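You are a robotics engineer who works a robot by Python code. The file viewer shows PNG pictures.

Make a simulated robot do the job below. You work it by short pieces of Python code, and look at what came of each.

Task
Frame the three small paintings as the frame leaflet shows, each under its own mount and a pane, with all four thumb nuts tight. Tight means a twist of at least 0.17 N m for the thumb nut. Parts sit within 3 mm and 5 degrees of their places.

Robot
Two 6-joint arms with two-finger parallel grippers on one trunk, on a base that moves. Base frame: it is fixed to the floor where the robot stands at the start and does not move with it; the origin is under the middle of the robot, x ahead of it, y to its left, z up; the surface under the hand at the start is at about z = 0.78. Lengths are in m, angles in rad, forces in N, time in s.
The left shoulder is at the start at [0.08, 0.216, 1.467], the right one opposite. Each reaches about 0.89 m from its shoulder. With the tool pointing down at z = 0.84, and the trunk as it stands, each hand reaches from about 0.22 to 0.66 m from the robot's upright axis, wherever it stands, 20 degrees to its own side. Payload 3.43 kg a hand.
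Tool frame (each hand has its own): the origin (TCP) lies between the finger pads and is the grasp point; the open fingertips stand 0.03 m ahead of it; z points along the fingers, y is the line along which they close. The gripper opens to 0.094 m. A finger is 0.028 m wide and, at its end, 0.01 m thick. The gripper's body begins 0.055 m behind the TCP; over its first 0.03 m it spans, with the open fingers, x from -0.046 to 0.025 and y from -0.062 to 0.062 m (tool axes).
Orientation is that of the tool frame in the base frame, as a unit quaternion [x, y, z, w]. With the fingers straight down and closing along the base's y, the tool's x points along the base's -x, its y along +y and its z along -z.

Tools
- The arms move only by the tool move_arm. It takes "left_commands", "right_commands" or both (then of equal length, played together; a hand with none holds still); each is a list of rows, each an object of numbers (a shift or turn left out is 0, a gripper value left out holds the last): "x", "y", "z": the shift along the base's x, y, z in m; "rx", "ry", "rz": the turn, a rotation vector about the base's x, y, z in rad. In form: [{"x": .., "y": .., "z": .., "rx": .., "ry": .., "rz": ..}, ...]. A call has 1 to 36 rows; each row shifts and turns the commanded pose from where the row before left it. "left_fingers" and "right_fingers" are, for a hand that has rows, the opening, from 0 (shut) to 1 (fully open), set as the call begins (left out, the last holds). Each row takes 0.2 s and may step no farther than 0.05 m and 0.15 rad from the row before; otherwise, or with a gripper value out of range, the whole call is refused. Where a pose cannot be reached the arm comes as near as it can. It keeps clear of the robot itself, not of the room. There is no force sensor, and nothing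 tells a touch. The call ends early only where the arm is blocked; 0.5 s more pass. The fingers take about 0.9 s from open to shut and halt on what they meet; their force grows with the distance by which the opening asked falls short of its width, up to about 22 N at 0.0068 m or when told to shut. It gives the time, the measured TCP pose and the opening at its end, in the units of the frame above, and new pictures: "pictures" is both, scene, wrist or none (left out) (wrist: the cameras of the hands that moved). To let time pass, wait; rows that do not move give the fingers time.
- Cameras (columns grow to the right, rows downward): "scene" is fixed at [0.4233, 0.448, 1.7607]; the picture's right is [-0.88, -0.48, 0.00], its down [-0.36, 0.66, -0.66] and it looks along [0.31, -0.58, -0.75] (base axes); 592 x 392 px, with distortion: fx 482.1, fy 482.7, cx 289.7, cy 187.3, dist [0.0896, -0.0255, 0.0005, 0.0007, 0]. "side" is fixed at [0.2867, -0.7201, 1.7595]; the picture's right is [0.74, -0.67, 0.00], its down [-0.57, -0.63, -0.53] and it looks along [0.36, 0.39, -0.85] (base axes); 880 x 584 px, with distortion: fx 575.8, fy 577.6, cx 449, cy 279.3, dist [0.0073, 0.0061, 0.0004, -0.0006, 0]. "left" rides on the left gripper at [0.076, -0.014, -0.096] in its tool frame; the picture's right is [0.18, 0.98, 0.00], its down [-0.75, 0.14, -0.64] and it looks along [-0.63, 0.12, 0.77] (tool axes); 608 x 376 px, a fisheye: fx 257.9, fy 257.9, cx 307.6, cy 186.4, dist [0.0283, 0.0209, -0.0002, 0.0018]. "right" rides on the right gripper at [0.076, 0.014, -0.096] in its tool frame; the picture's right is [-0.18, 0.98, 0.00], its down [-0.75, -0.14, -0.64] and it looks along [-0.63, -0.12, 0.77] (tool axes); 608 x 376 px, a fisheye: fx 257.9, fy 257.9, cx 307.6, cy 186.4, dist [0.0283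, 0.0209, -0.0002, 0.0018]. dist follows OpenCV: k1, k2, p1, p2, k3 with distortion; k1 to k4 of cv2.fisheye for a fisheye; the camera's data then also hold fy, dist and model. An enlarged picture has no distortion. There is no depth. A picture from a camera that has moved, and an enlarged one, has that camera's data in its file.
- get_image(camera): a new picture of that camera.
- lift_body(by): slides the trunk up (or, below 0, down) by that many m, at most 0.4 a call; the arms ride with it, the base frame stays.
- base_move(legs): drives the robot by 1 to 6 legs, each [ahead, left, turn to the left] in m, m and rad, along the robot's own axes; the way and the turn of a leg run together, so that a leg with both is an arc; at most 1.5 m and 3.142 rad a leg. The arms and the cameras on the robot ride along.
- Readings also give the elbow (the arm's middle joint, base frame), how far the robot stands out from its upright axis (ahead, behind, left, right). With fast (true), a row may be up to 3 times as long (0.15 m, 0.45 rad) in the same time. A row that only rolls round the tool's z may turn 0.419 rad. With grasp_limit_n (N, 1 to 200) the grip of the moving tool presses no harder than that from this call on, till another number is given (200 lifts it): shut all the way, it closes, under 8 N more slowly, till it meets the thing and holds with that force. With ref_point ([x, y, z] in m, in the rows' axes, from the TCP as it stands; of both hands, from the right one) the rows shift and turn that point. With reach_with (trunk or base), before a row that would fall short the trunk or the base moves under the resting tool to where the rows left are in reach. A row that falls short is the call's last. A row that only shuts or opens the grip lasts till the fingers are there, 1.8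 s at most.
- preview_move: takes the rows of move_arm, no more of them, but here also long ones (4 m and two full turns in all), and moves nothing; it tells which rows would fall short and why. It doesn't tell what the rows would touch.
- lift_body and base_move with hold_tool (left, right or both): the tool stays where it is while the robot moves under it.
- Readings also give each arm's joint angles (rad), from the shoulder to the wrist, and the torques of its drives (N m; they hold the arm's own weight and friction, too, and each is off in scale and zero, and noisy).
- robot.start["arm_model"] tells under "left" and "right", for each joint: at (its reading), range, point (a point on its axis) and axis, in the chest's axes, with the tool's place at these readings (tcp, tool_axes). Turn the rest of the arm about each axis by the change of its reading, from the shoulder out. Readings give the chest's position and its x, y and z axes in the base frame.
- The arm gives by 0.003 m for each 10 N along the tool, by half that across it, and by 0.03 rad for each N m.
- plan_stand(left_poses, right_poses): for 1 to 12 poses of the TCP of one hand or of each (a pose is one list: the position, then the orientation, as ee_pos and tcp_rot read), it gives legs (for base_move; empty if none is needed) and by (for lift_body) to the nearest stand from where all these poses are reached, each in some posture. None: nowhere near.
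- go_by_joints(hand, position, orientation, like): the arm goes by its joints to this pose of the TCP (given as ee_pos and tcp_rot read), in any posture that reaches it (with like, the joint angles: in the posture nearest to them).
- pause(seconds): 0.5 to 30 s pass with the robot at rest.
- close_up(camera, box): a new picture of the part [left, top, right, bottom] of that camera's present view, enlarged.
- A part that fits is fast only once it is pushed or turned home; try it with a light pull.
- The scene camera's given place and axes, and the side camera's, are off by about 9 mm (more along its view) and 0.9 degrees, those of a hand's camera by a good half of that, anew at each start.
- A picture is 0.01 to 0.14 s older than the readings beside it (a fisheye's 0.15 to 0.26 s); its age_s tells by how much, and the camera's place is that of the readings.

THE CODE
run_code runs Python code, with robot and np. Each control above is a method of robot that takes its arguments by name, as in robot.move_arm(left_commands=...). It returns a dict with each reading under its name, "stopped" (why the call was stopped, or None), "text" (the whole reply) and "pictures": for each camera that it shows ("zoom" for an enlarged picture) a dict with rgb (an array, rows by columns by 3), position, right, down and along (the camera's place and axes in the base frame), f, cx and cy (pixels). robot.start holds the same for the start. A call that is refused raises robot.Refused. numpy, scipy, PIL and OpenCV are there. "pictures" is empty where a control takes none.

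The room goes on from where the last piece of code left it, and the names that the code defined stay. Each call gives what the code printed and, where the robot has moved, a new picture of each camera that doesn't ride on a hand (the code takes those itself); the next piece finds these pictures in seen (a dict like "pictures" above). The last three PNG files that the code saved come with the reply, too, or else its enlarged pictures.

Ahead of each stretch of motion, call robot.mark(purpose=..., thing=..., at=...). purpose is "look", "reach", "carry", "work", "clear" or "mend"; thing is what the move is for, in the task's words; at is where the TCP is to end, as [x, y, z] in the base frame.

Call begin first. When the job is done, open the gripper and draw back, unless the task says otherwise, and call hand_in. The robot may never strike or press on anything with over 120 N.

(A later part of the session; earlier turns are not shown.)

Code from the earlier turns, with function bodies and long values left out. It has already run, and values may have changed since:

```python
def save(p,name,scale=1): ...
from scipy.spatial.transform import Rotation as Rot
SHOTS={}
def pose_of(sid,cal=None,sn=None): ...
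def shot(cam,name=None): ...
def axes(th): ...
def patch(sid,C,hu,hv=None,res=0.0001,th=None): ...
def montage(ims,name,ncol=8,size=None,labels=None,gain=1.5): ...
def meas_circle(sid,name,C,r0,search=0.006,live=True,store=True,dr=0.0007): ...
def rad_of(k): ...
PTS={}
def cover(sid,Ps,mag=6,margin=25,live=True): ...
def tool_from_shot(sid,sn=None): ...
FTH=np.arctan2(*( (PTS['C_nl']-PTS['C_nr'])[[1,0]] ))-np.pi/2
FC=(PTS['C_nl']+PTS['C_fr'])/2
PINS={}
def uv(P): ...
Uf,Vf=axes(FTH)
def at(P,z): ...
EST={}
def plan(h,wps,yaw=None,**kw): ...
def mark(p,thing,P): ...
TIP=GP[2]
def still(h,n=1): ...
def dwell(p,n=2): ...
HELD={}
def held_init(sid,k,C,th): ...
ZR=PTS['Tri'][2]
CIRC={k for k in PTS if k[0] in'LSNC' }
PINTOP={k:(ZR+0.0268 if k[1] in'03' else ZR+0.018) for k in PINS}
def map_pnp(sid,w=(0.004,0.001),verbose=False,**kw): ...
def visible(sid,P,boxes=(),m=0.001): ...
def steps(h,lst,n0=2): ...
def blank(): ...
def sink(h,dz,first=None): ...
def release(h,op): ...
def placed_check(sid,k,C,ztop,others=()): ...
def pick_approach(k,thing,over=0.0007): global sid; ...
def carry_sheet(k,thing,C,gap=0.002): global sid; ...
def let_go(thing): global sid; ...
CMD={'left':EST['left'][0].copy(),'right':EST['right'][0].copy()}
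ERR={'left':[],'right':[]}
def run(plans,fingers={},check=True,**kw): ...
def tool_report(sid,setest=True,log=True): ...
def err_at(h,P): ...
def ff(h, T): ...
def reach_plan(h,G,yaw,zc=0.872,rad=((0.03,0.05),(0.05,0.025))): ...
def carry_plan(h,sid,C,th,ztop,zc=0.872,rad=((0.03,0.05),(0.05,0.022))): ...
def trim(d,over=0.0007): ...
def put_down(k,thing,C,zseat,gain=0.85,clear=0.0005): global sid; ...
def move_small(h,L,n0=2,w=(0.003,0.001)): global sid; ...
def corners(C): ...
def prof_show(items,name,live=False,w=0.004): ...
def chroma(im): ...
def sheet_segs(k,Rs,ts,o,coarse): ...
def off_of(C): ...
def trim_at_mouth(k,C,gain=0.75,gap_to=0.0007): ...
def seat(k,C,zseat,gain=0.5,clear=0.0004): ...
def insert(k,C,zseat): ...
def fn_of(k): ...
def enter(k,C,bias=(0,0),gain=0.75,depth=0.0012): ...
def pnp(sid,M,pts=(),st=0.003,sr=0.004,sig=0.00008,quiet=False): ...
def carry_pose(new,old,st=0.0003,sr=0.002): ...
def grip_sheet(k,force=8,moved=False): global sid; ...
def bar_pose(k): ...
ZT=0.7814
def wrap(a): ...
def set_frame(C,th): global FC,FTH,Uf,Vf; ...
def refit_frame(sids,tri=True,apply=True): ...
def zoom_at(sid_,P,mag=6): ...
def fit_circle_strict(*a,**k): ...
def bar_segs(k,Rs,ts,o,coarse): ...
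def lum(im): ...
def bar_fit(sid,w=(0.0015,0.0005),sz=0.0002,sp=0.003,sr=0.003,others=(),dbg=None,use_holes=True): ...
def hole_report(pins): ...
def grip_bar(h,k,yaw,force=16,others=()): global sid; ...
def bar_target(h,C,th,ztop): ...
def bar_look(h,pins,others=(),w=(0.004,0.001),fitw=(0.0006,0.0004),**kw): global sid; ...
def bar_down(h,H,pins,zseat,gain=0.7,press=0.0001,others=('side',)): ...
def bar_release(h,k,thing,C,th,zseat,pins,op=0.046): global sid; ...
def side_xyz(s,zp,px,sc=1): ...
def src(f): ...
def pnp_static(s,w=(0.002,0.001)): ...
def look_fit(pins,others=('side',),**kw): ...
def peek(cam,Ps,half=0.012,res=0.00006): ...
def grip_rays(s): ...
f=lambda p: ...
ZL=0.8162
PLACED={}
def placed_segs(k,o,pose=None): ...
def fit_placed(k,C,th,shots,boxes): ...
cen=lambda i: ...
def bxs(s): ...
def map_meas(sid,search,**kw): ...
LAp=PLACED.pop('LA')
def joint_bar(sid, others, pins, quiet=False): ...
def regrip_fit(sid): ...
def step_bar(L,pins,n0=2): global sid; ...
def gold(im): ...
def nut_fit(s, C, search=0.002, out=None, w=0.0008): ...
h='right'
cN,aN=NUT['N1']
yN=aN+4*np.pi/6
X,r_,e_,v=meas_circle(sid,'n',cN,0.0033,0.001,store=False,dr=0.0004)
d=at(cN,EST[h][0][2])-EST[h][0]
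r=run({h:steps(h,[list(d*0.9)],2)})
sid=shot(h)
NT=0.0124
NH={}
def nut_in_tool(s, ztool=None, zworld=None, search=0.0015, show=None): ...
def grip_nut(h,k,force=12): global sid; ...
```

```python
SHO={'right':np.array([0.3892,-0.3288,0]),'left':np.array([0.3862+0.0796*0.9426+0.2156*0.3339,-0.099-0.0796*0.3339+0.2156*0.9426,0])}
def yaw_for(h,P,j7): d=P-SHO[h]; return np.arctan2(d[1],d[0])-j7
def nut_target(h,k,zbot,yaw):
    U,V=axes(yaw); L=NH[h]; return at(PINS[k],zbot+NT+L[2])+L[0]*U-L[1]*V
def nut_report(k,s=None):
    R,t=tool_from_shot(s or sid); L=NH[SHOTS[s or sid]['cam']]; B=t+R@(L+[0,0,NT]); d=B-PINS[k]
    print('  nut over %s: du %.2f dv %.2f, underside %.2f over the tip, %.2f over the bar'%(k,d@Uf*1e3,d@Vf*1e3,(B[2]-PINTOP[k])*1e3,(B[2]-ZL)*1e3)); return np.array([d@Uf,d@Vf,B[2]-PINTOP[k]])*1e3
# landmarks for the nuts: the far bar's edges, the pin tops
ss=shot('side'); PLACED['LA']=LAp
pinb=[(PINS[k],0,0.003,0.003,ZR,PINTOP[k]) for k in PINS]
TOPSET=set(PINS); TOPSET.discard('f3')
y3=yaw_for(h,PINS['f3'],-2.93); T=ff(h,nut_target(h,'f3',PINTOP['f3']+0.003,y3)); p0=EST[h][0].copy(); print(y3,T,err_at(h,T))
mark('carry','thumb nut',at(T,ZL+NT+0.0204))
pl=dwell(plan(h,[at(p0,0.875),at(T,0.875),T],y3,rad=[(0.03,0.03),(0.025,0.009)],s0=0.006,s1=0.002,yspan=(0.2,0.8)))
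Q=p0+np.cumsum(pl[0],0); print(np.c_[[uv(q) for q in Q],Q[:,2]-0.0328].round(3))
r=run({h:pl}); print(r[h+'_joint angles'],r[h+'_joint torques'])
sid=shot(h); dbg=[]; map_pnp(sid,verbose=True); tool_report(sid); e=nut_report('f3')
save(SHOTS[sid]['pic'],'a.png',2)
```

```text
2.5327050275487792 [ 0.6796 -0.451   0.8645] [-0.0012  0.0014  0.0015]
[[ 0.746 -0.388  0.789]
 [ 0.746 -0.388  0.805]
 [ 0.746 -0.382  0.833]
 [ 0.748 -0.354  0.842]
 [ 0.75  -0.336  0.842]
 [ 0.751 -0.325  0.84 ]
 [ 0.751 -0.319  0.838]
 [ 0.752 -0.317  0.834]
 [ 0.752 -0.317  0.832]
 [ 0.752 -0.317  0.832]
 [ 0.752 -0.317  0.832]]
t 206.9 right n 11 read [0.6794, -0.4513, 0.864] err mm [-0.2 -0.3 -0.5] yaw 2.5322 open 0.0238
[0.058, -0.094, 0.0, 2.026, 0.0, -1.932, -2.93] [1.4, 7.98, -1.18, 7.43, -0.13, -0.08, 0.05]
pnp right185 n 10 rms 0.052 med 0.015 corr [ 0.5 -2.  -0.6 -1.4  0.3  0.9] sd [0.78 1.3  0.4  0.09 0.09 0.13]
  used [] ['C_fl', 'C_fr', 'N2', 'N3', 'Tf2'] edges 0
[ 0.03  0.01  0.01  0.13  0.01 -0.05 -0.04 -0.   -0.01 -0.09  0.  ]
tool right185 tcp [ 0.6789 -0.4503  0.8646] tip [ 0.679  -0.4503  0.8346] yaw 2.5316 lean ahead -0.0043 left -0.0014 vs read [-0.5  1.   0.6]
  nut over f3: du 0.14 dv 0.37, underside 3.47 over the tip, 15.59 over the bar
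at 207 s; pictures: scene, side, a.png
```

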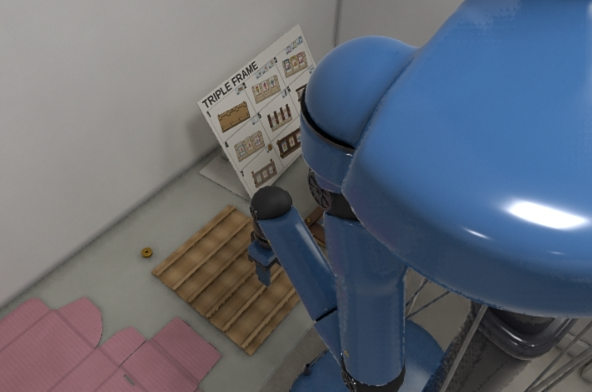

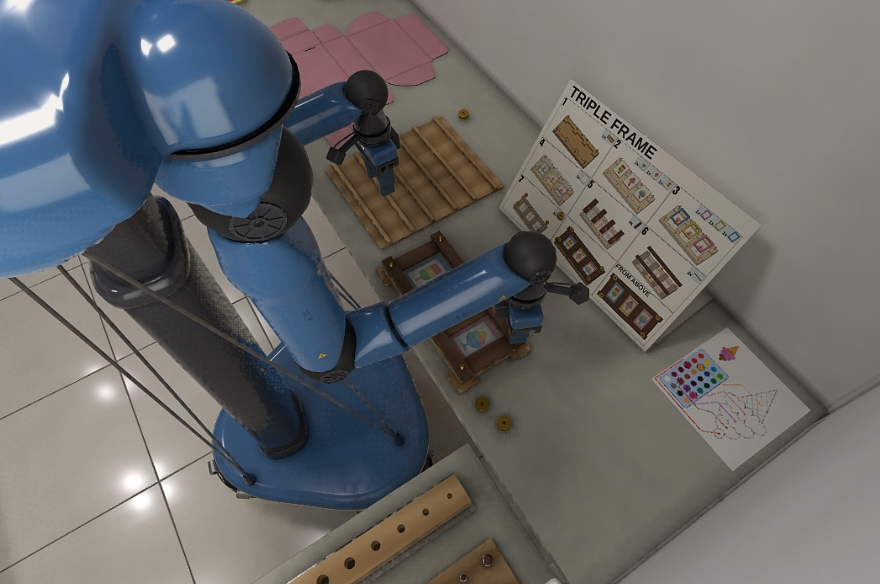

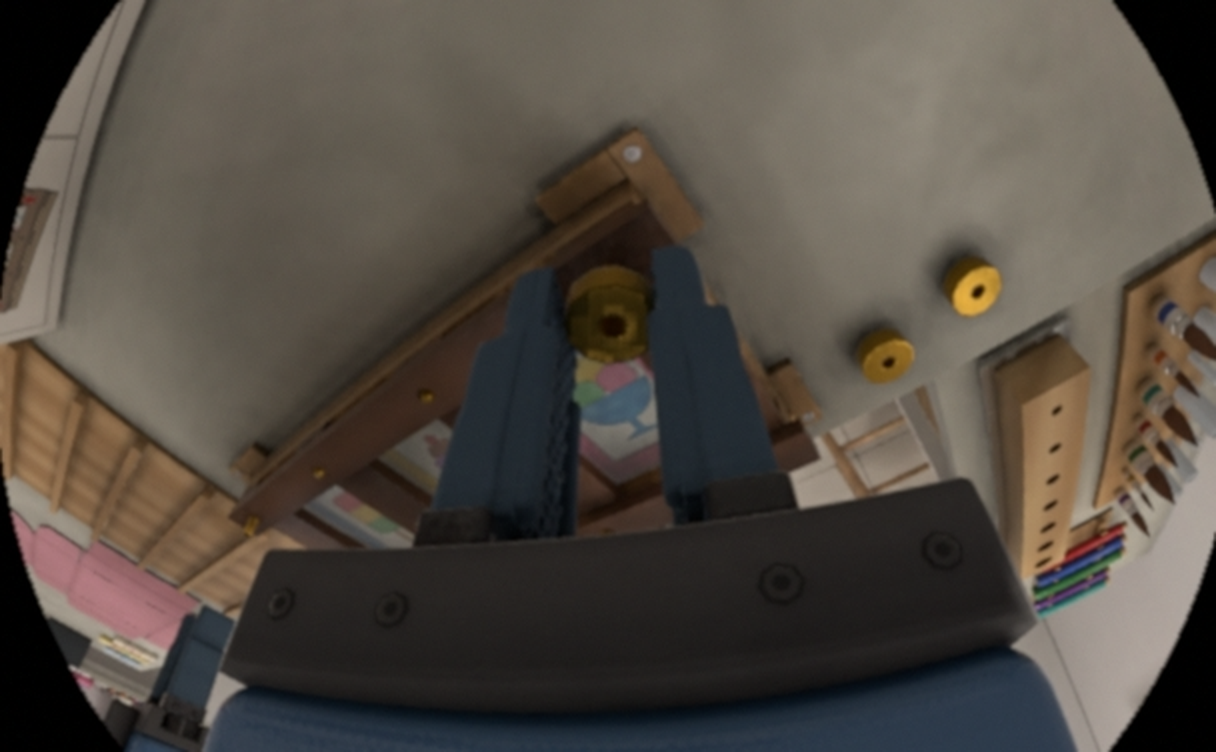

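```python
def nut_step(L,k,n0=2,show=True,**kw):
    global sid
    t0=EST[h][0].copy(); y0=EST[h][1]; L=[list(l[0]*1e-3*Uf+l[1]*1e-3*Vf+np.array([0,0,l[2]*1e-3]))+[l[3] if len(l)>3 else 0] for l in L]
    r=run({h:steps(h,L,n0)},**kw); cmd=np.sum(L,0); print(r[h+'_joint angles'],r[h+'_joint torques'],r['stopped'])
    sid=shot(h); map_pnp(sid,w=(0.003,0.001)); tool_report(sid,log=False); got=EST[h][0]-t0
    print('cmd',np.round(1e3*np.array([cmd[:3]@Uf,cmd[:3]@Vf,cmd[2]]),2),'%.4f'%cmd[3],'got',np.round(1e3*np.array([got@Uf,got@Vf,got[2]]),2),'%.4f'%wrap(EST[h][1]-y0),'est-cmd',np.round((EST[h][0]-CMD[h])*1e3,2))
    ims=[]; nut_in_tool(sid,show=ims)
    if show: montage(ims,'a.png',gain=1.8)
    return nut_report(k)
e=nut_step([[-0.1,-0.25,-2.5],[0,0,-1.6],[0,0,-1.4]],'f3')
```

```text
t 208.0 right n 5 read [0.6782, -0.452, 0.8563] err mm [-0.7 -1.5 -2.8] yaw 2.5322 open 0.0238
[0.059, -0.099, 0.0, 2.009, 0.0, -1.909, -2.932] [0.98, 7.8, -1.23, 7.48, -0.14, -0.12, 0.06] None
pnp right186 n 14 rms 0.106 med 0.044 corr [ 1.1  0.   1.8 -1.7  0.2  0.1] sd [0.83 1.37 0.36 0.09 0.07 0.14]
  used [] ['C_fl', 'C_fr', 'C_nr', 'N2', 'N3', 'Tf1', 'Tf2'] edges 0
tool right186 tcp [ 0.6786 -0.4509  0.8574] tip [ 0.6786 -0.4509  0.8274] yaw 2.5312 lean ahead -0.0001 left -0.0009 vs read [0.4 1.1 1.1]
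cmd [-0.1  -0.25 -5.5 ] 0.0000 got [-0.26 -0.62 -7.18] -0.0004 est-cmd [-1.26  1.4   0.33]
  nut in tool [-1.01 -0.08 20.38] r 3.31 e 0.03
  nut over f3: du -0.13 dv -0.24, underside -3.70 over the tip, 8.41 over the bar
at 208 s; pictures: scene, side, a.png
```

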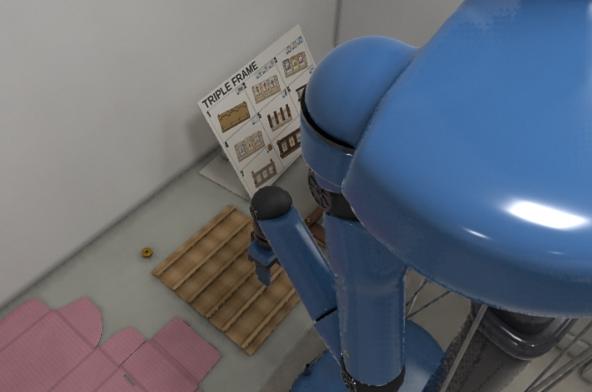

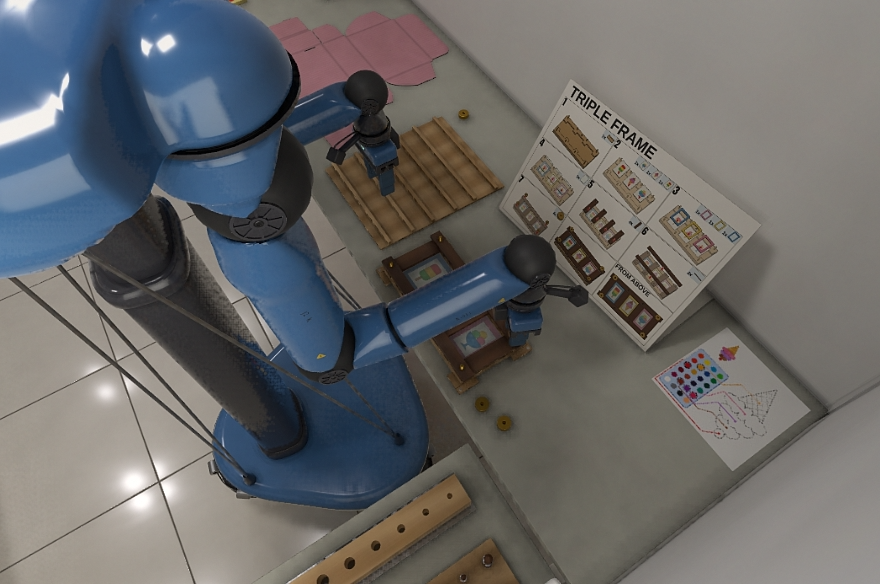

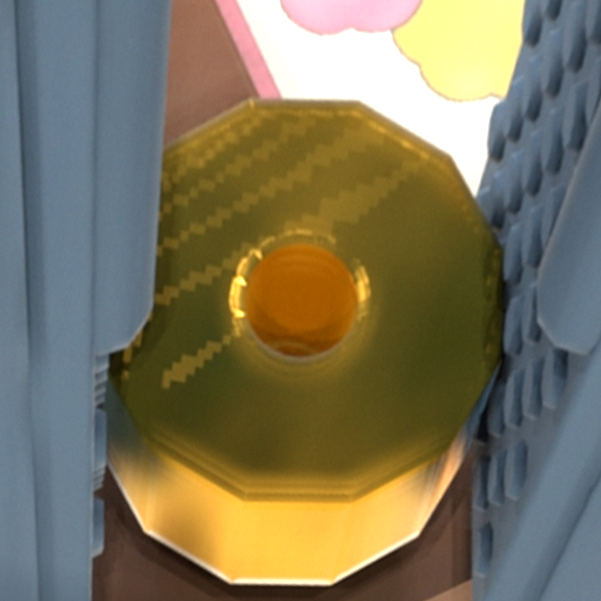

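```python
e=nut_step([[0,0.1,-1.3],[0,0,-1.2]],'f3')
```

```text
t 209.1 right n 4 read [0.678, -0.4519, 0.8536] err mm [-0.7 -1.1 -1.3] yaw 2.5322 open 0.0226
[0.059, -0.099, 0.0, 2.002, 0.0, -1.902, -2.932] [1.06, 8.24, -1.13, 7.2, -0.15, -0.06, 0.05] None
pnp right187 n 14 rms 0.103 med 0.056 corr [ 0.1 -0.2 -0.6 -1.5 -0.3  0.8] sd [0.79 1.34 0.4  0.08 0.07 0.13]
  used [] ['C_fl', 'C_fr', 'C_nr', 'N2', 'N3', 'Tf1', 'Tf2'] edges 0
tool right187 tcp [ 0.6789 -0.4509  0.8551] tip [ 0.679  -0.4509  0.8251] yaw 2.5315 lean ahead -0.0007 left -0.0008 vs read [0.9 1.  1.5]
cmd [ 0.   0.1 -2.5] 0.0000 got [ 0.34  0.   -2.27] 0.0003 est-cmd [-0.95  1.25  0.56]
  nut in tool [-1.85 -0.06 20.38] r 3.30 e 0.04
  nut over f3: du 0.21 dv -0.24, underside -5.97 over the tip, 6.14 over the bar
at 209 s; pictures: scene, side, a.png
```

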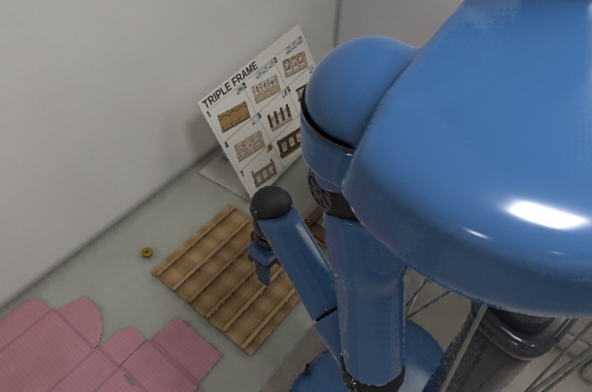

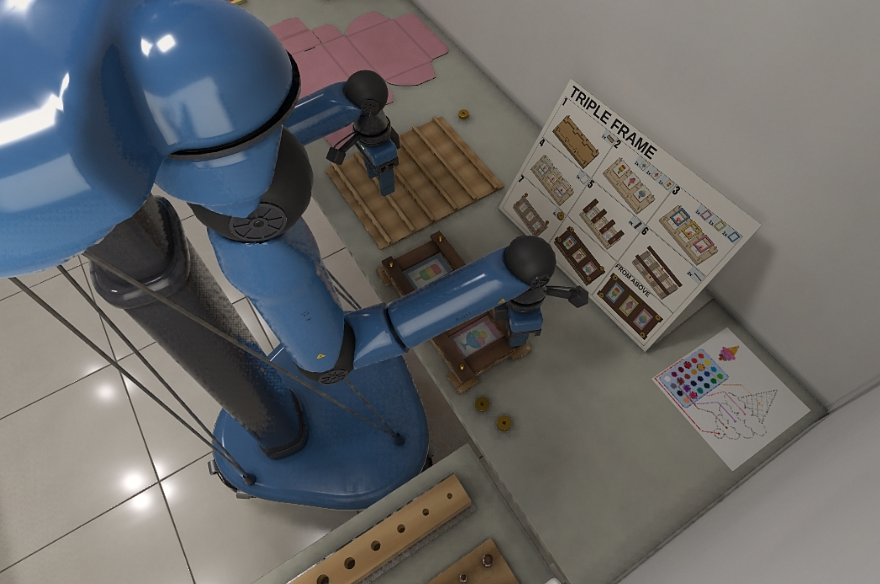

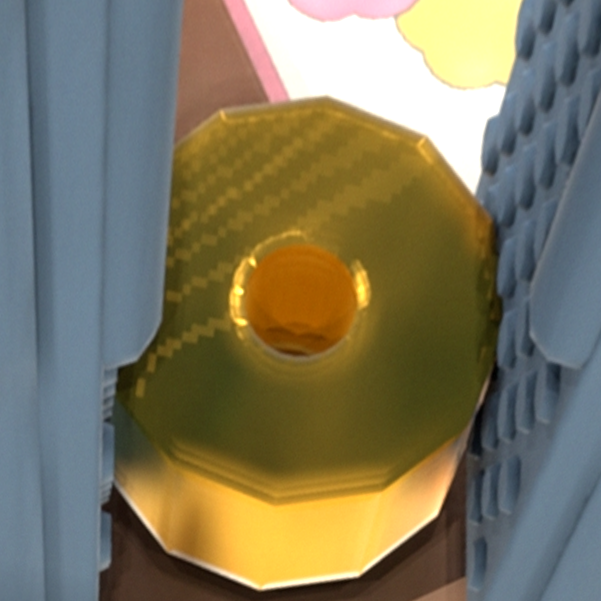

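```python
def roll_rows(dy,smax=0.41):
    n=int(np.ceil(abs(dy)/smax+0.6)); w=np.ones(n)
    if n>2: w[0]=w[-1]=0.7
    w*=dy/w.sum()
    while np.abs(w).max()>smax: n+=1; w=np.ones(n); w[0]=w[-1]=0.7; w*=dy/w.sum()
    return w
def nut_state(k,s=None,show=None,search=0.0015):
    # height of the nut from where the ray through its bore passes the stud's axis; its flats
    s=s or sid; hh=SHOTS[s]['cam']; o=pose_of(s)[1]; C=at(PINS[k],NZ[k])
    X,r_,e_,v=meas_circle(s,'n',C,0.0033,search,store=False,dr=0.0003); d=X-o
    t=((C-o)[:2]@d[:2])/(d[:2]@d[:2]); Y=o+t*d; lat=np.cross(d[:2]/np.linalg.norm(d[:2]),(Y-C)[:2]); NZ[k]=Y[2]
    R,tt=tool_from_shot(s); L=R.T@(at(PINS[k],Y[2])-tt)
    print('  nut on %s: top z %.5f, gap to bar %.2f, lateral %.2f, bore r %.2f e %.2f; in tool'%(k,Y[2],(Y[2]-NT-ZL)*1e3,lat*1e3,r_*1e3,e_*1e3),np.round(L*1e3,2))
    if show is not None: show.append(patch(s,Y,0.018,res=0.00006,th=EST[hh][1])[0])
    return Y[2]
NZ={'f3':ZL+0.007+NT}
TOPSET.discard('f3')
nut_state('f3')
def stroke(h,k,dy,dz,n0=2,ecc=True,**kw):
    w=roll_rows(dy); e=at(EST[h][0]-PINS[k],0)*ecc; cum=np.r_[0,np.cumsum(w)]
    Q=np.array([Rot.from_euler('z',a).apply(e)+[0,0,dz*a/dy] for a in cum])
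    r=run({h:dwell((np.diff(Q,axis=0),w),n0)},fast=True,check=False,**kw); print(r[h+'_joint angles'],r[h+'_joint torques'],r['stopped']); return r
mark('work','thumb nut',at(PINS['f3'],ZL+NT+0.0204))
r=stroke(h,'f3',-11*np.pi/6,-0.0009)
HELD.clear(); sid=shot(h); map_pnp(sid,w=(0.004,0.001)); tool_report(sid,log=False); print('est-cmd',np.round((EST[h][0]-CMD[h])*1e3,2))
ims=[]; nut_state('f3',show=ims); montage(ims,'b.png',gain=1.8); save(SHOTS[sid]['pic'],'a.png',2)
```

```text
nut on f3: top z 0.83546, gap to bar 6.86, lateral 0.26, bore r 3.28 e 0.04; in tool [-1.3  -0.23 19.66]
t 212.6 right n 17 read [0.68, -0.4513, 0.8528] err mm [ 0.7 -1.  -1.4] yaw 3.0576 open 0.0226
[0.056, -0.096, 0.0, 1.995, 0.0, -1.901, 2.829] [1.71, 8.37, -1.21, 8.09, -0.29, 0.06, 0.1] None
pnp right188 n 19 rms 0.076 med 0.026 corr [-2.2 -4.5 14.3 -2.  -0.6  0.5] sd [1.1  1.98 0.46 0.13 0.09 0.16]
  used ['f0'] ['C_fl', 'C_fr', 'N3', 'Tf1', 'Tf2'] edges 8
tool right188 tcp [ 0.6793 -0.4502  0.8539] tip [ 0.6794 -0.4502  0.8239] yaw 3.0681 lean ahead -0.0035 left 0.0003 vs read [-0.7  1.1  1.1]
est-cmd [-0.85  1.38  0.19]
  nut on f3: top z 0.83391, gap to bar 5.31, lateral 0.05, bore r 3.26 e 0.02; in tool [-1.35 -0.09 19.95]
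at 213 s; pictures: scene, side, b.png, a.png
```

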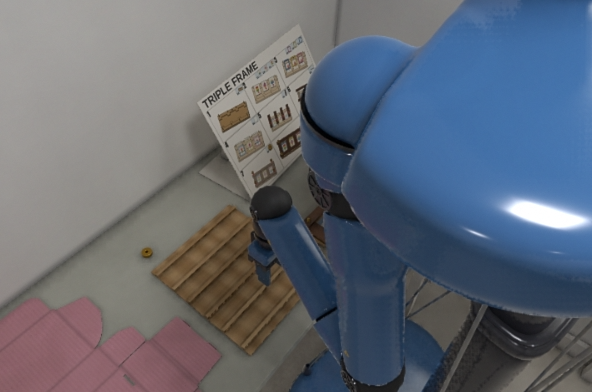

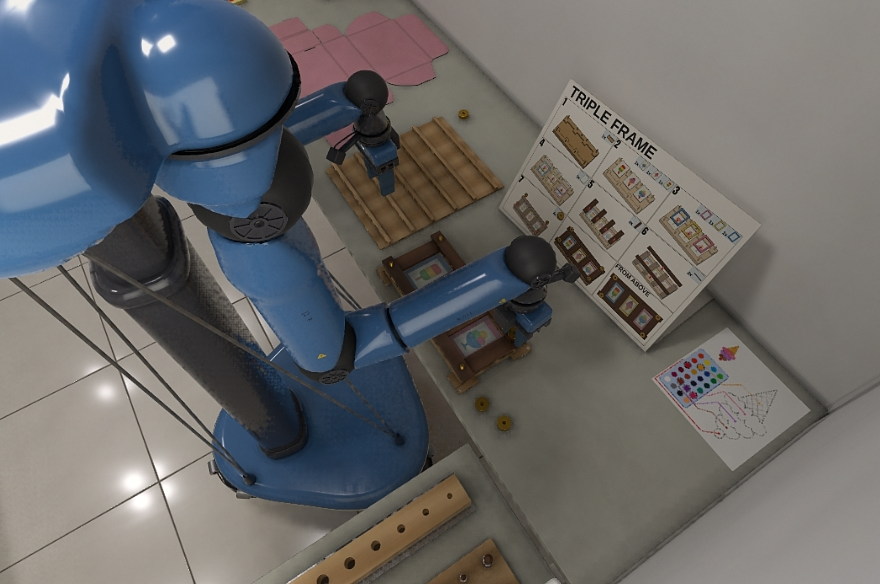

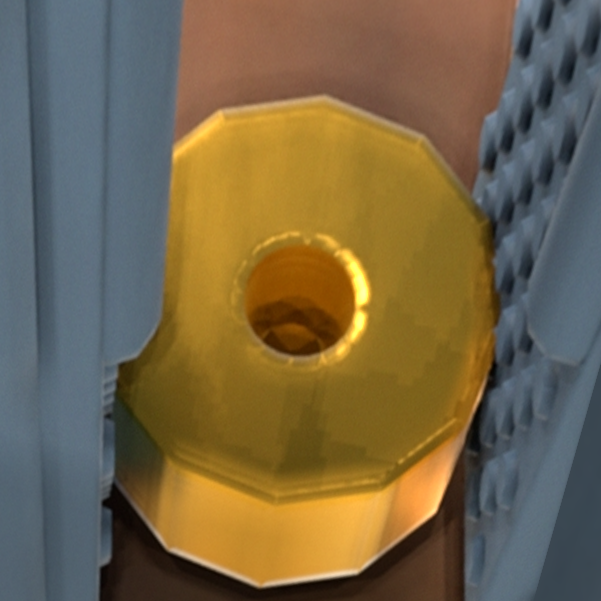

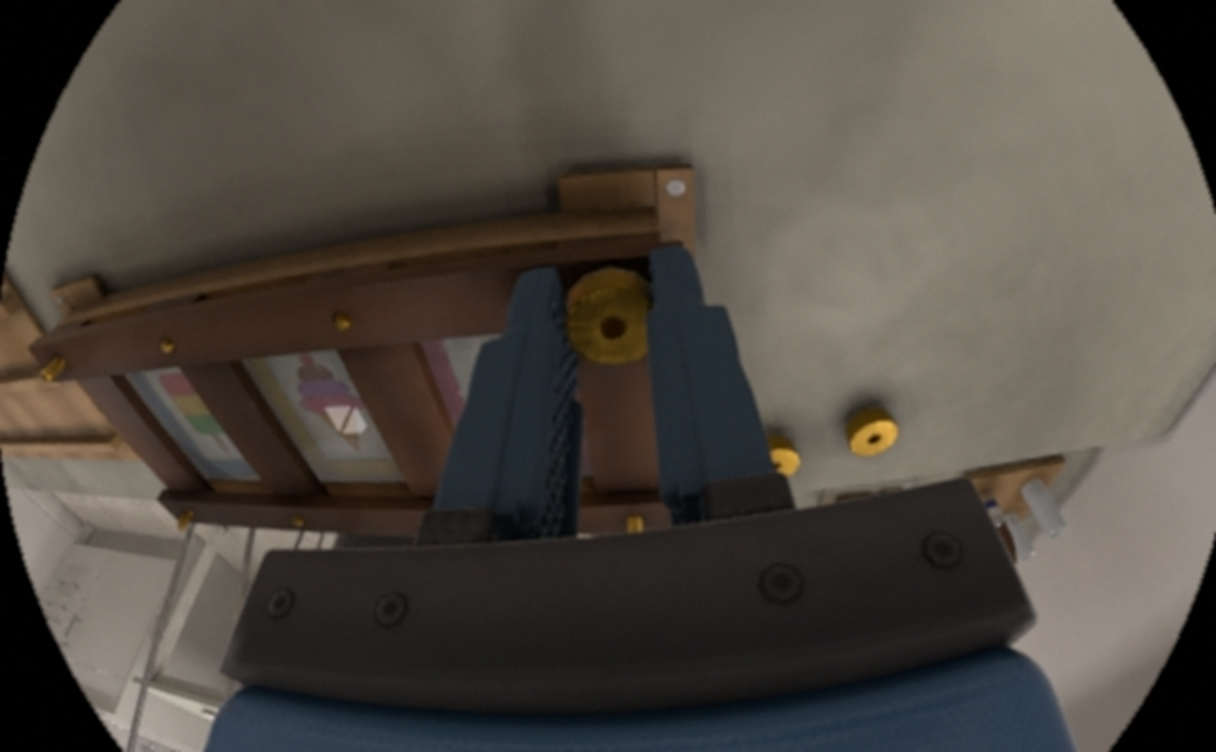

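```python
def look_nut(k,w=(0.003,0.001),show=True,log=False):
    global sid
    y=EST[h][1]; sid=shot(h); map_pnp(sid,w=w); tool_report(sid,log=log); print('  est-cmd',np.round((EST[h][0]-CMD[h])*1e3,2),'tool-stud',np.round([(EST[h][0]-PINS[k])@Uf*1e3,(EST[h][0]-PINS[k])@Vf*1e3],2))
    ims=[]; z=nut_state(k,show=ims)
    if show: montage(ims,'b.png',gain=1.8)
    return z
look_nut('f3')
r=release(h,0.033); print(r[h+'_joint torques'])
look_nut('f3')
```

```text
pnp right189 n 9 rms 0.060 med 0.031 corr [ 1.8 -1.1 14.6 -1.7 -0.8  0.5] sd [2.18 2.15 0.5  0.14 0.16 0.11]
  used ['f0'] ['C_fr', 'N3', 'Tf2'] edges 2
tool right189 tcp [ 0.6795 -0.4504  0.8538] tip [ 0.6795 -0.4503  0.8239] yaw 3.0684 lean ahead 0.0003 left -0.0034 vs read [-0.5  0.9  1. ]
  est-cmd [-0.74  1.24  0.17] tool-stud [ 1.52 -0.08]
  nut on f3: top z 0.83362, gap to bar 5.02, lateral 0.18, bore r 3.31 e 0.03; in tool [-1.51 -0.26 20.22]
t 213.4 right n 1 read [0.6793, -0.4516, 0.8528] err mm [-0.2 -1.3 -1. ] yaw 3.0576 open 0.0327
[1.08, 8.62, -1.2, 6.89, -0.12, -0.16, 0.05]
pnp right190 n 28 rms 0.101 med 0.026 corr [-0.6 -5.8  2.2 -2.6 -0.7  1.2] sd [0.98 1.84 0.45 0.12 0.07 0.14]
  used ['f0'] ['C_fl', 'C_fr', 'N3', 'Tf1', 'Tf2'] edges 17
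tool right190 tcp [ 0.6788 -0.45    0.8543] tip [ 0.6788 -0.4501  0.8243] yaw 3.0553 lean ahead -0.0031 left 0.0011 vs read [-0.5  1.6  1.5]
  est-cmd [-1.41  1.52  0.61] tool-stud [0.81 0.09]
  nut on f3: top z 0.83396, gap to bar 5.36, lateral 0.06, bore r 3.31 e 0.03; in tool [-0.78  0.03 20.31]
at 213 s; pictures: scene, side, b.png
```

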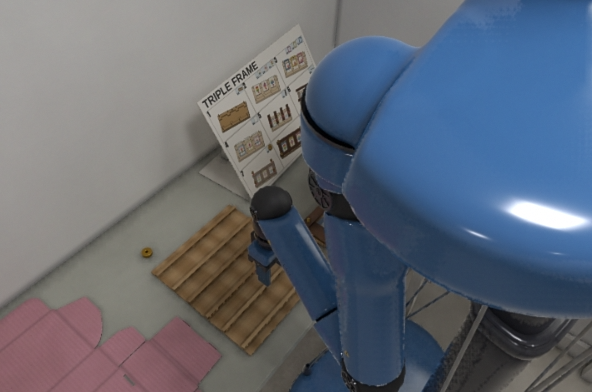

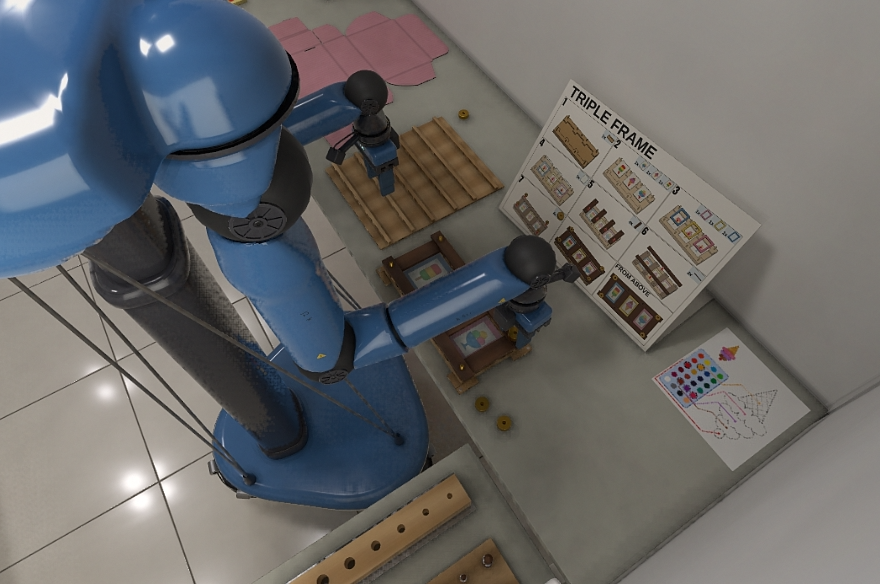

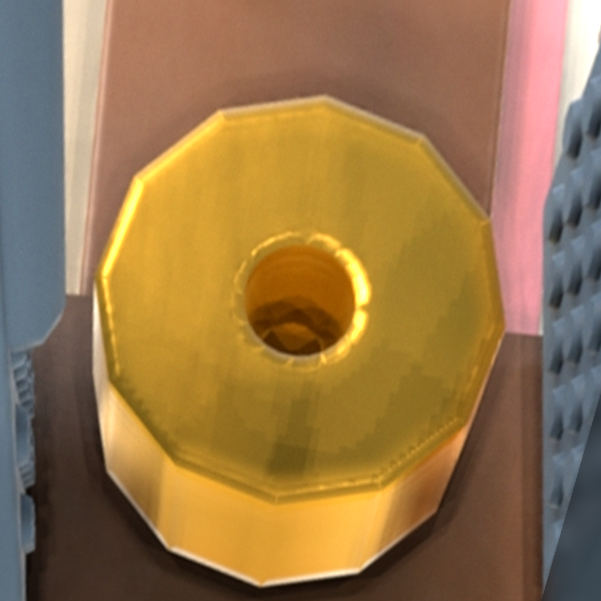

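```python
def wind_back(h,k,dy=7*np.pi/4,shift=(0,0,0),n0=3):
    w=roll_rows(dy); f=w/w.sum()
    r=run({h:dwell((np.outer(f,shift),w),n0)},fast=True,check=False); print(r[h+'_joint angles'],r[h+'_joint torques'],r['stopped']); return r
d=at(PINS['f3']-EST[h][0],0)*0.8
r=wind_back(h,'f3',shift=d)
z0=look_nut('f3',w=(0.004,0.001),log=True)
```

```text
t 217.1 right n 18 read [0.6786, -0.4512, 0.8522] err mm [ 0.4 -1.2 -2.1] yaw 2.2680 open 0.0327
[0.061, -0.098, 0.0, 1.995, 0.003, -1.901, -2.667] [1.04, 7.92, -1.18, 7.31, -0.14, -0.06, 0.1] None
pnp right191 n 12 rms 0.052 med 0.017 corr [ 3.3  2.2  1.4 -2.2 -0.7 -0.4] sd [0.96 1.82 0.72 0.1  0.1  0.22]
  used ['n3'] ['C_fr', 'C_nr', 'N2', 'N3', 'Tn3'] edges 1
tool right191 tcp [ 0.6794 -0.4512  0.8532] tip [ 0.6793 -0.451   0.8232] yaw 2.2665 lean ahead 0.0075 left -0.0012 vs read [ 0.8 -0.   1. ]
  est-cmd [-0.32  0.51 -0.48] tool-stud [ 1.42 -0.79]
  nut on f3: top z 0.83233, gap to bar 3.73, lateral 0.27, bore r 3.29 e 0.03; in tool [-1.66  0.3  20.87]
at 217 s; pictures: scene, side, b.png
```

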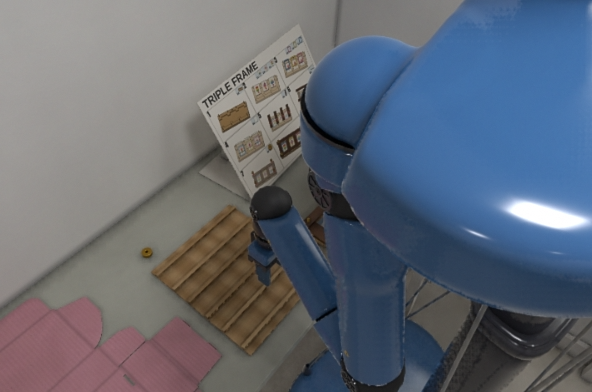

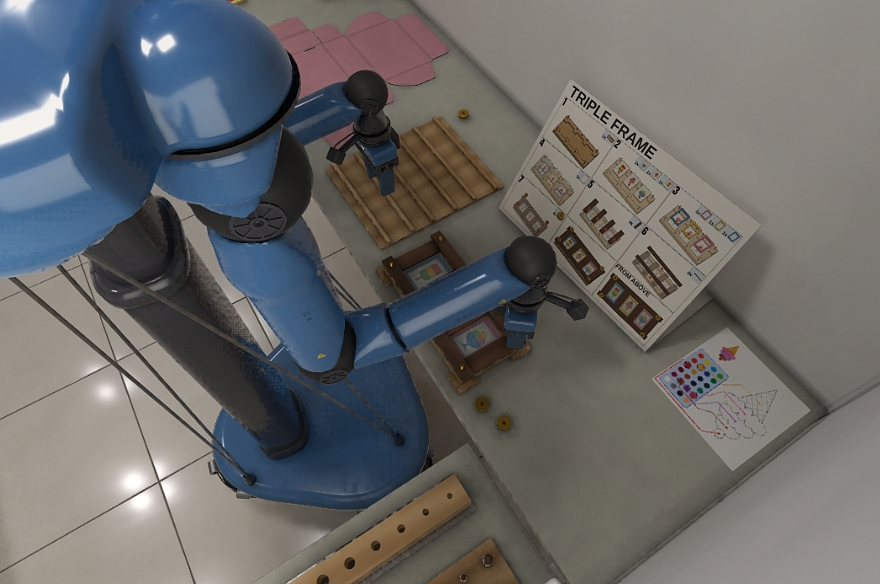

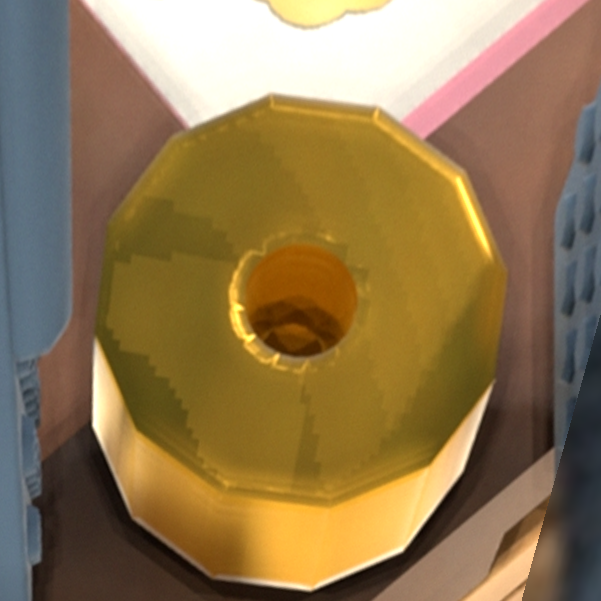

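```python
ss=shot('side'); dbg=[]
for k in PINS:
    P=at(PINS[k],PINTOP[k])
    if k=='f3' or not visible(ss,P).all(): continue
    r0=0.0018 if k[1] in'12' else 0.0021
    X,r_,e_,v=meas_circle(ss,'t',P,r0,0.0015,store=False,dr=0.0003); dbg.append((v,'%s r%.2f e%.2f'%(k,r_*1e3,e_*1e3))); print(k,np.round([(X-P)@Uf*1e3,(X-P)@Vf*1e3],2),'%.2f %.2f'%(r_*1e3,e_*1e3))
for k in('C_fr','C_nr','C_nl','C_fl','N2','N3'):
    X,r_,e_,v=meas_circle(ss,'t',PTS[k],rad_of(k),0.0015,store=False); dbg.append((v,'%s r%.2f e%.2f'%(k,r_*1e3,e_*1e3))); print(k,np.round([(X-PTS[k])@Uf*1e3,(X-PTS[k])@Vf*1e3],2),'%.2f %.2f'%(r_*1e3,e_*1e3))
dbg.append((patch(ss,at(PINS['f3'],0.834),0.016,res=0.0001)[0],'nut'))
montage([d[0] for d in dbg],'b.png',7,(240,240),[d[1] for d in dbg],gain=1.5)
save(SHOTS[sid]['pic'],'a.png',2)
```

```text
n0 [0.93 0.26] 2.11 0.12
n2 [ 0.31 -1.64] 1.90 0.12
n3 [0.11 0.18] 2.00 0.04
f0 [0.78 0.08] 2.02 0.05
f1 [ 0.28 -0.59] 1.83 0.11
f2 [-0.1   1.41] 1.76 0.13
n1 [1.02 1.38] 1.70 0.17
C_fr [0.03 0.04] 2.77 0.03
C_nr [ 0.14 -0.16] 2.81 0.07
C_nl [ 0.   -0.17] 2.79 0.05
C_fl [-2.44  1.74] 3.01 0.14
N2 [-0.05 -0.03] 3.31 0.07
N3 [ 0.1 -0. ] 3.32 0.02
at 217 s; pictures: b.png, a.png
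```

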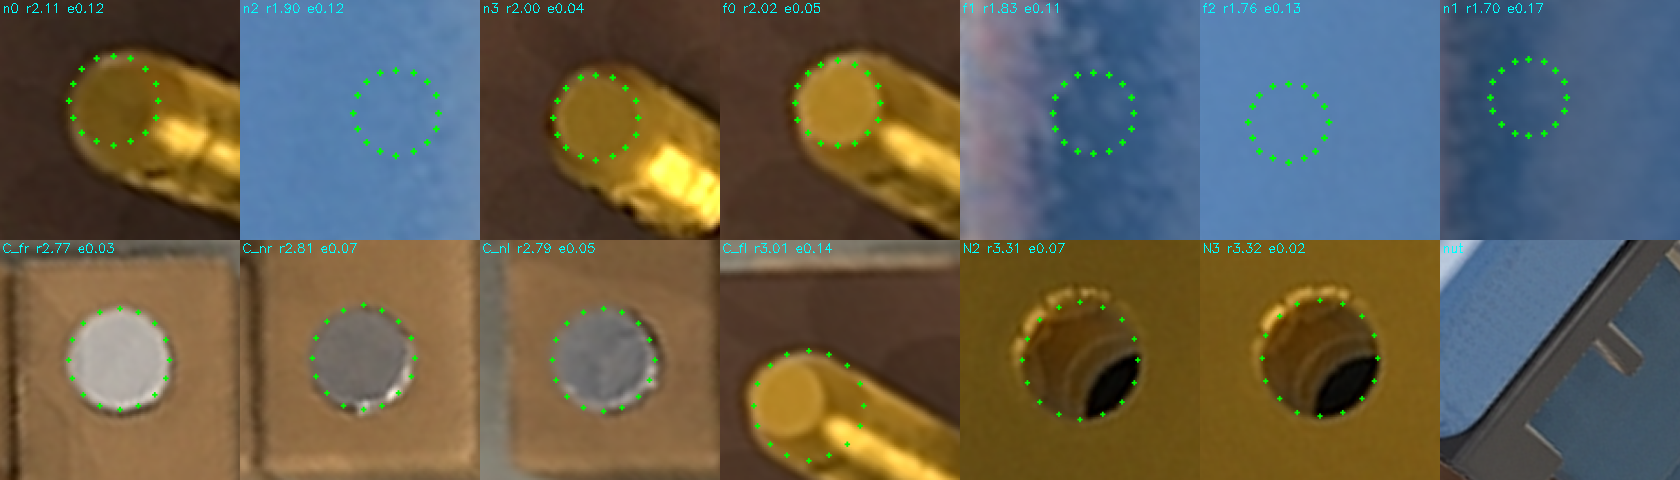

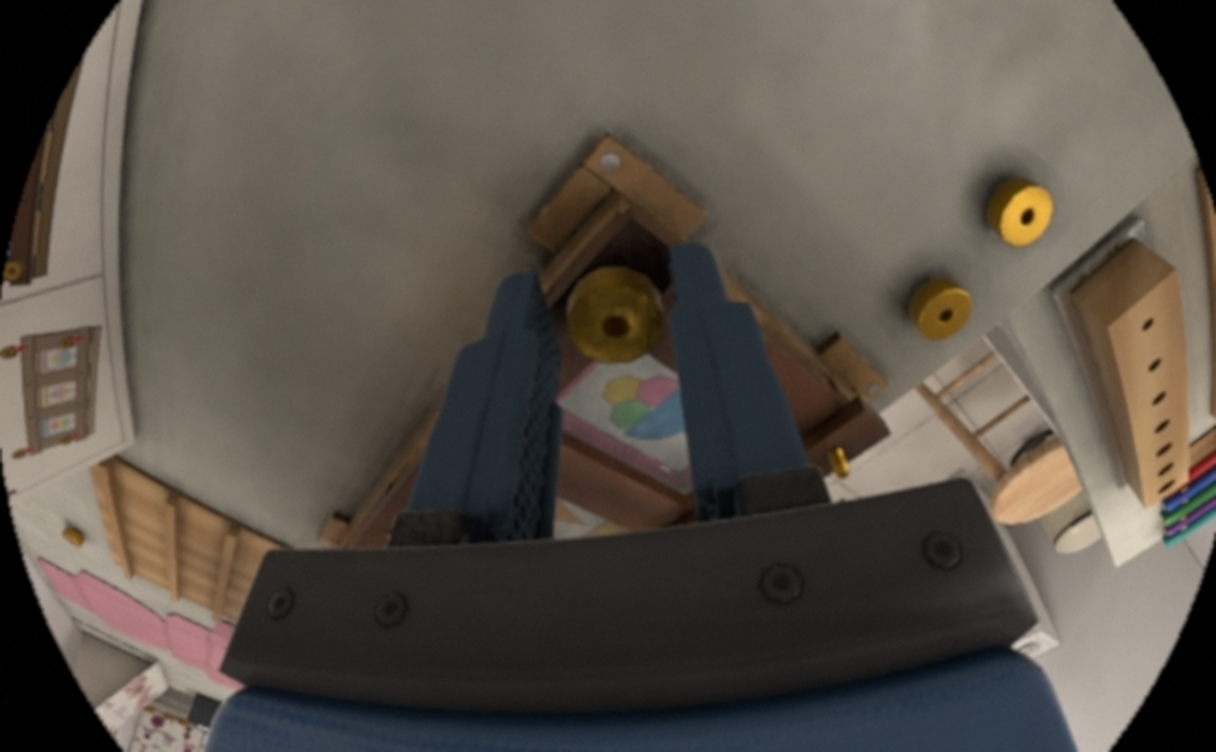

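```python
def frame_from_side(names,apply=True):
    ss=shot('side'); A=[];B=[]
    for k in names:
        P=at(PINS[k],PINTOP[k]); r0=0.0018 if k[1] in'12' else 0.0021
        if not visible(ss,P).all(): continue
        X,r_,e_,v=meas_circle(ss,'t',P,r0,0.0013,store=False,dr=0.0003)
        if gold(v[v.shape[0]//2-8:v.shape[0]//2+8,v.shape[1]//2-8:v.shape[1]//2+8]).mean()<0.2 or e_>0.00013: continue
        c=np.cross([0,0,1],PINS[k]-FC); d=X-P-0.0001*(Uf+0.5*Vf)
        for i in(0,1): A.append([i==0,i==1,c[i]]); B.append(d[i])
    if len(A)<4: print('too few pins'); return ss
    A=np.array(A,float);B=np.array(B); x=np.linalg.lstsq(np.r_[A,[[0,0,0.02]]],np.r_[B,0],rcond=None)[0]
    print('frame shift u %.2f v %.2f mm, turn %.4f, res'%(np.r_[x[:2],0]@Uf*1e3,np.r_[x[:2],0]@Vf*1e3,x[2]),np.round((A@x-B)*1e3,2))
    if apply:
        Rz=Rot.from_euler('z',x[2])
        for k in PLACED: C,th=PLACED[k]; PLACED[k]=(FC+np.r_[x[:2],0]+Rz.apply(C-FC),th+x[2])
        set_frame(FC+np.r_[x[:2],0],FTH+x[2])
    return ss
frame_from_side(['n0','f0','n3'])
ERR[h].pop()
def stroke(h,k,dy,dz,n0=3,e=(0,0,0),**kw):
    w=roll_rows(dy); cum=np.r_[0,np.cumsum(w)]
    Q=np.array([Rot.from_euler('z',a).apply(np.array(e,float))+[0,0,dz*a/dy] for a in cum])
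    r=run({h:dwell((np.diff(Q,axis=0),w),n0)},fast=True,check=False,**kw); print(r[h+'_joint angles'],r[h+'_joint torques'],r['stopped']); return r
r=run({h:still(h)},{h:0.0},grasp_limit_n=9); print(r[h+'_joint angles'],r[h+'_joint torques'])
r=stroke(h,'f3',-7*np.pi/4,-0.0011,e=-0.0005*axes(EST[h][1])[0])
ss=frame_from_side(['n0','f0','n3'])
NZ['f3']=0.8327; z1=look_nut('f3',w=(0.004,0.001))
zh=NZ['f3']; ims=[patch(sid,at(PINS['f3'],zh),0.006,res=0.00002,th=EST[h][1])[0],patch(ss,at(PINS['f3'],zh),0.018,res=0.00006)[0]]
cover(ss,[at(PINS['f3'],zh)]); ims[1]=patch(ss,at(PINS['f3'],zh),0.018,res=0.00006)[0]; montage(ims,'a.png',gain=1.8)
```

```text
frame shift u 0.44 v -0.00 mm, turn -0.0018, res [-0.09 -0.19 -0.04 -0.14  0.13  0.33]
t 218.9 right n 1 read [0.6784, -0.4508, 0.8523] err mm [-0.9  0.2 -0.9] yaw 2.2680 open 0.0227
[0.059, -0.098, 0.0, 1.997, 0.002, -1.902, -2.665] [0.99, 9.19, -1.08, 7.87, -0.18, 0.04, 0.06]
t 222.6 right n 18 read [0.6798, -0.4508, 0.8518] err mm [ 0.3 -0.1 -0.3] yaw 3.0516 open 0.0227
[0.058, -0.099, 0.0, 1.997, 0.003, -1.897, 2.836] [1.03, 9.43, -1.12, 7.84, -0.13, -0.01, 0.01] None
frame shift u 0.11 v 0.77 mm, turn 0.0035, res [ 0.27 -0.2  -0.29  0.05  0.03  0.16]
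pnp right195 n 19 rms 0.080 med 0.021 corr [-1.2 -4.7 -0.9 -1.1  0.5  0.9] sd [1.23 2.12 0.39 0.1  0.1  0.18]
  used ['f0'] ['C_fl', 'C_fr', 'N3', 'Tf1', 'Tf2'] edges 8
tool right195 tcp [ 0.6796 -0.4496  0.8534] tip [ 0.6798 -0.4495  0.8234] yaw 3.0487 lean ahead -0.0063 left -0.0029 vs read [-0.2  1.2  1.6]
  est-cmd [0.   1.65 0.84] tool-stud [ 0.89 -0.11]
  nut on f3: top z 0.83280, gap to bar 4.20, lateral 0.14, bore r 3.31 e 0.03; in tool [-0.82 -0.21 20.6 ]
at 223 s; pictures: scene, side, b.png, a.png
```

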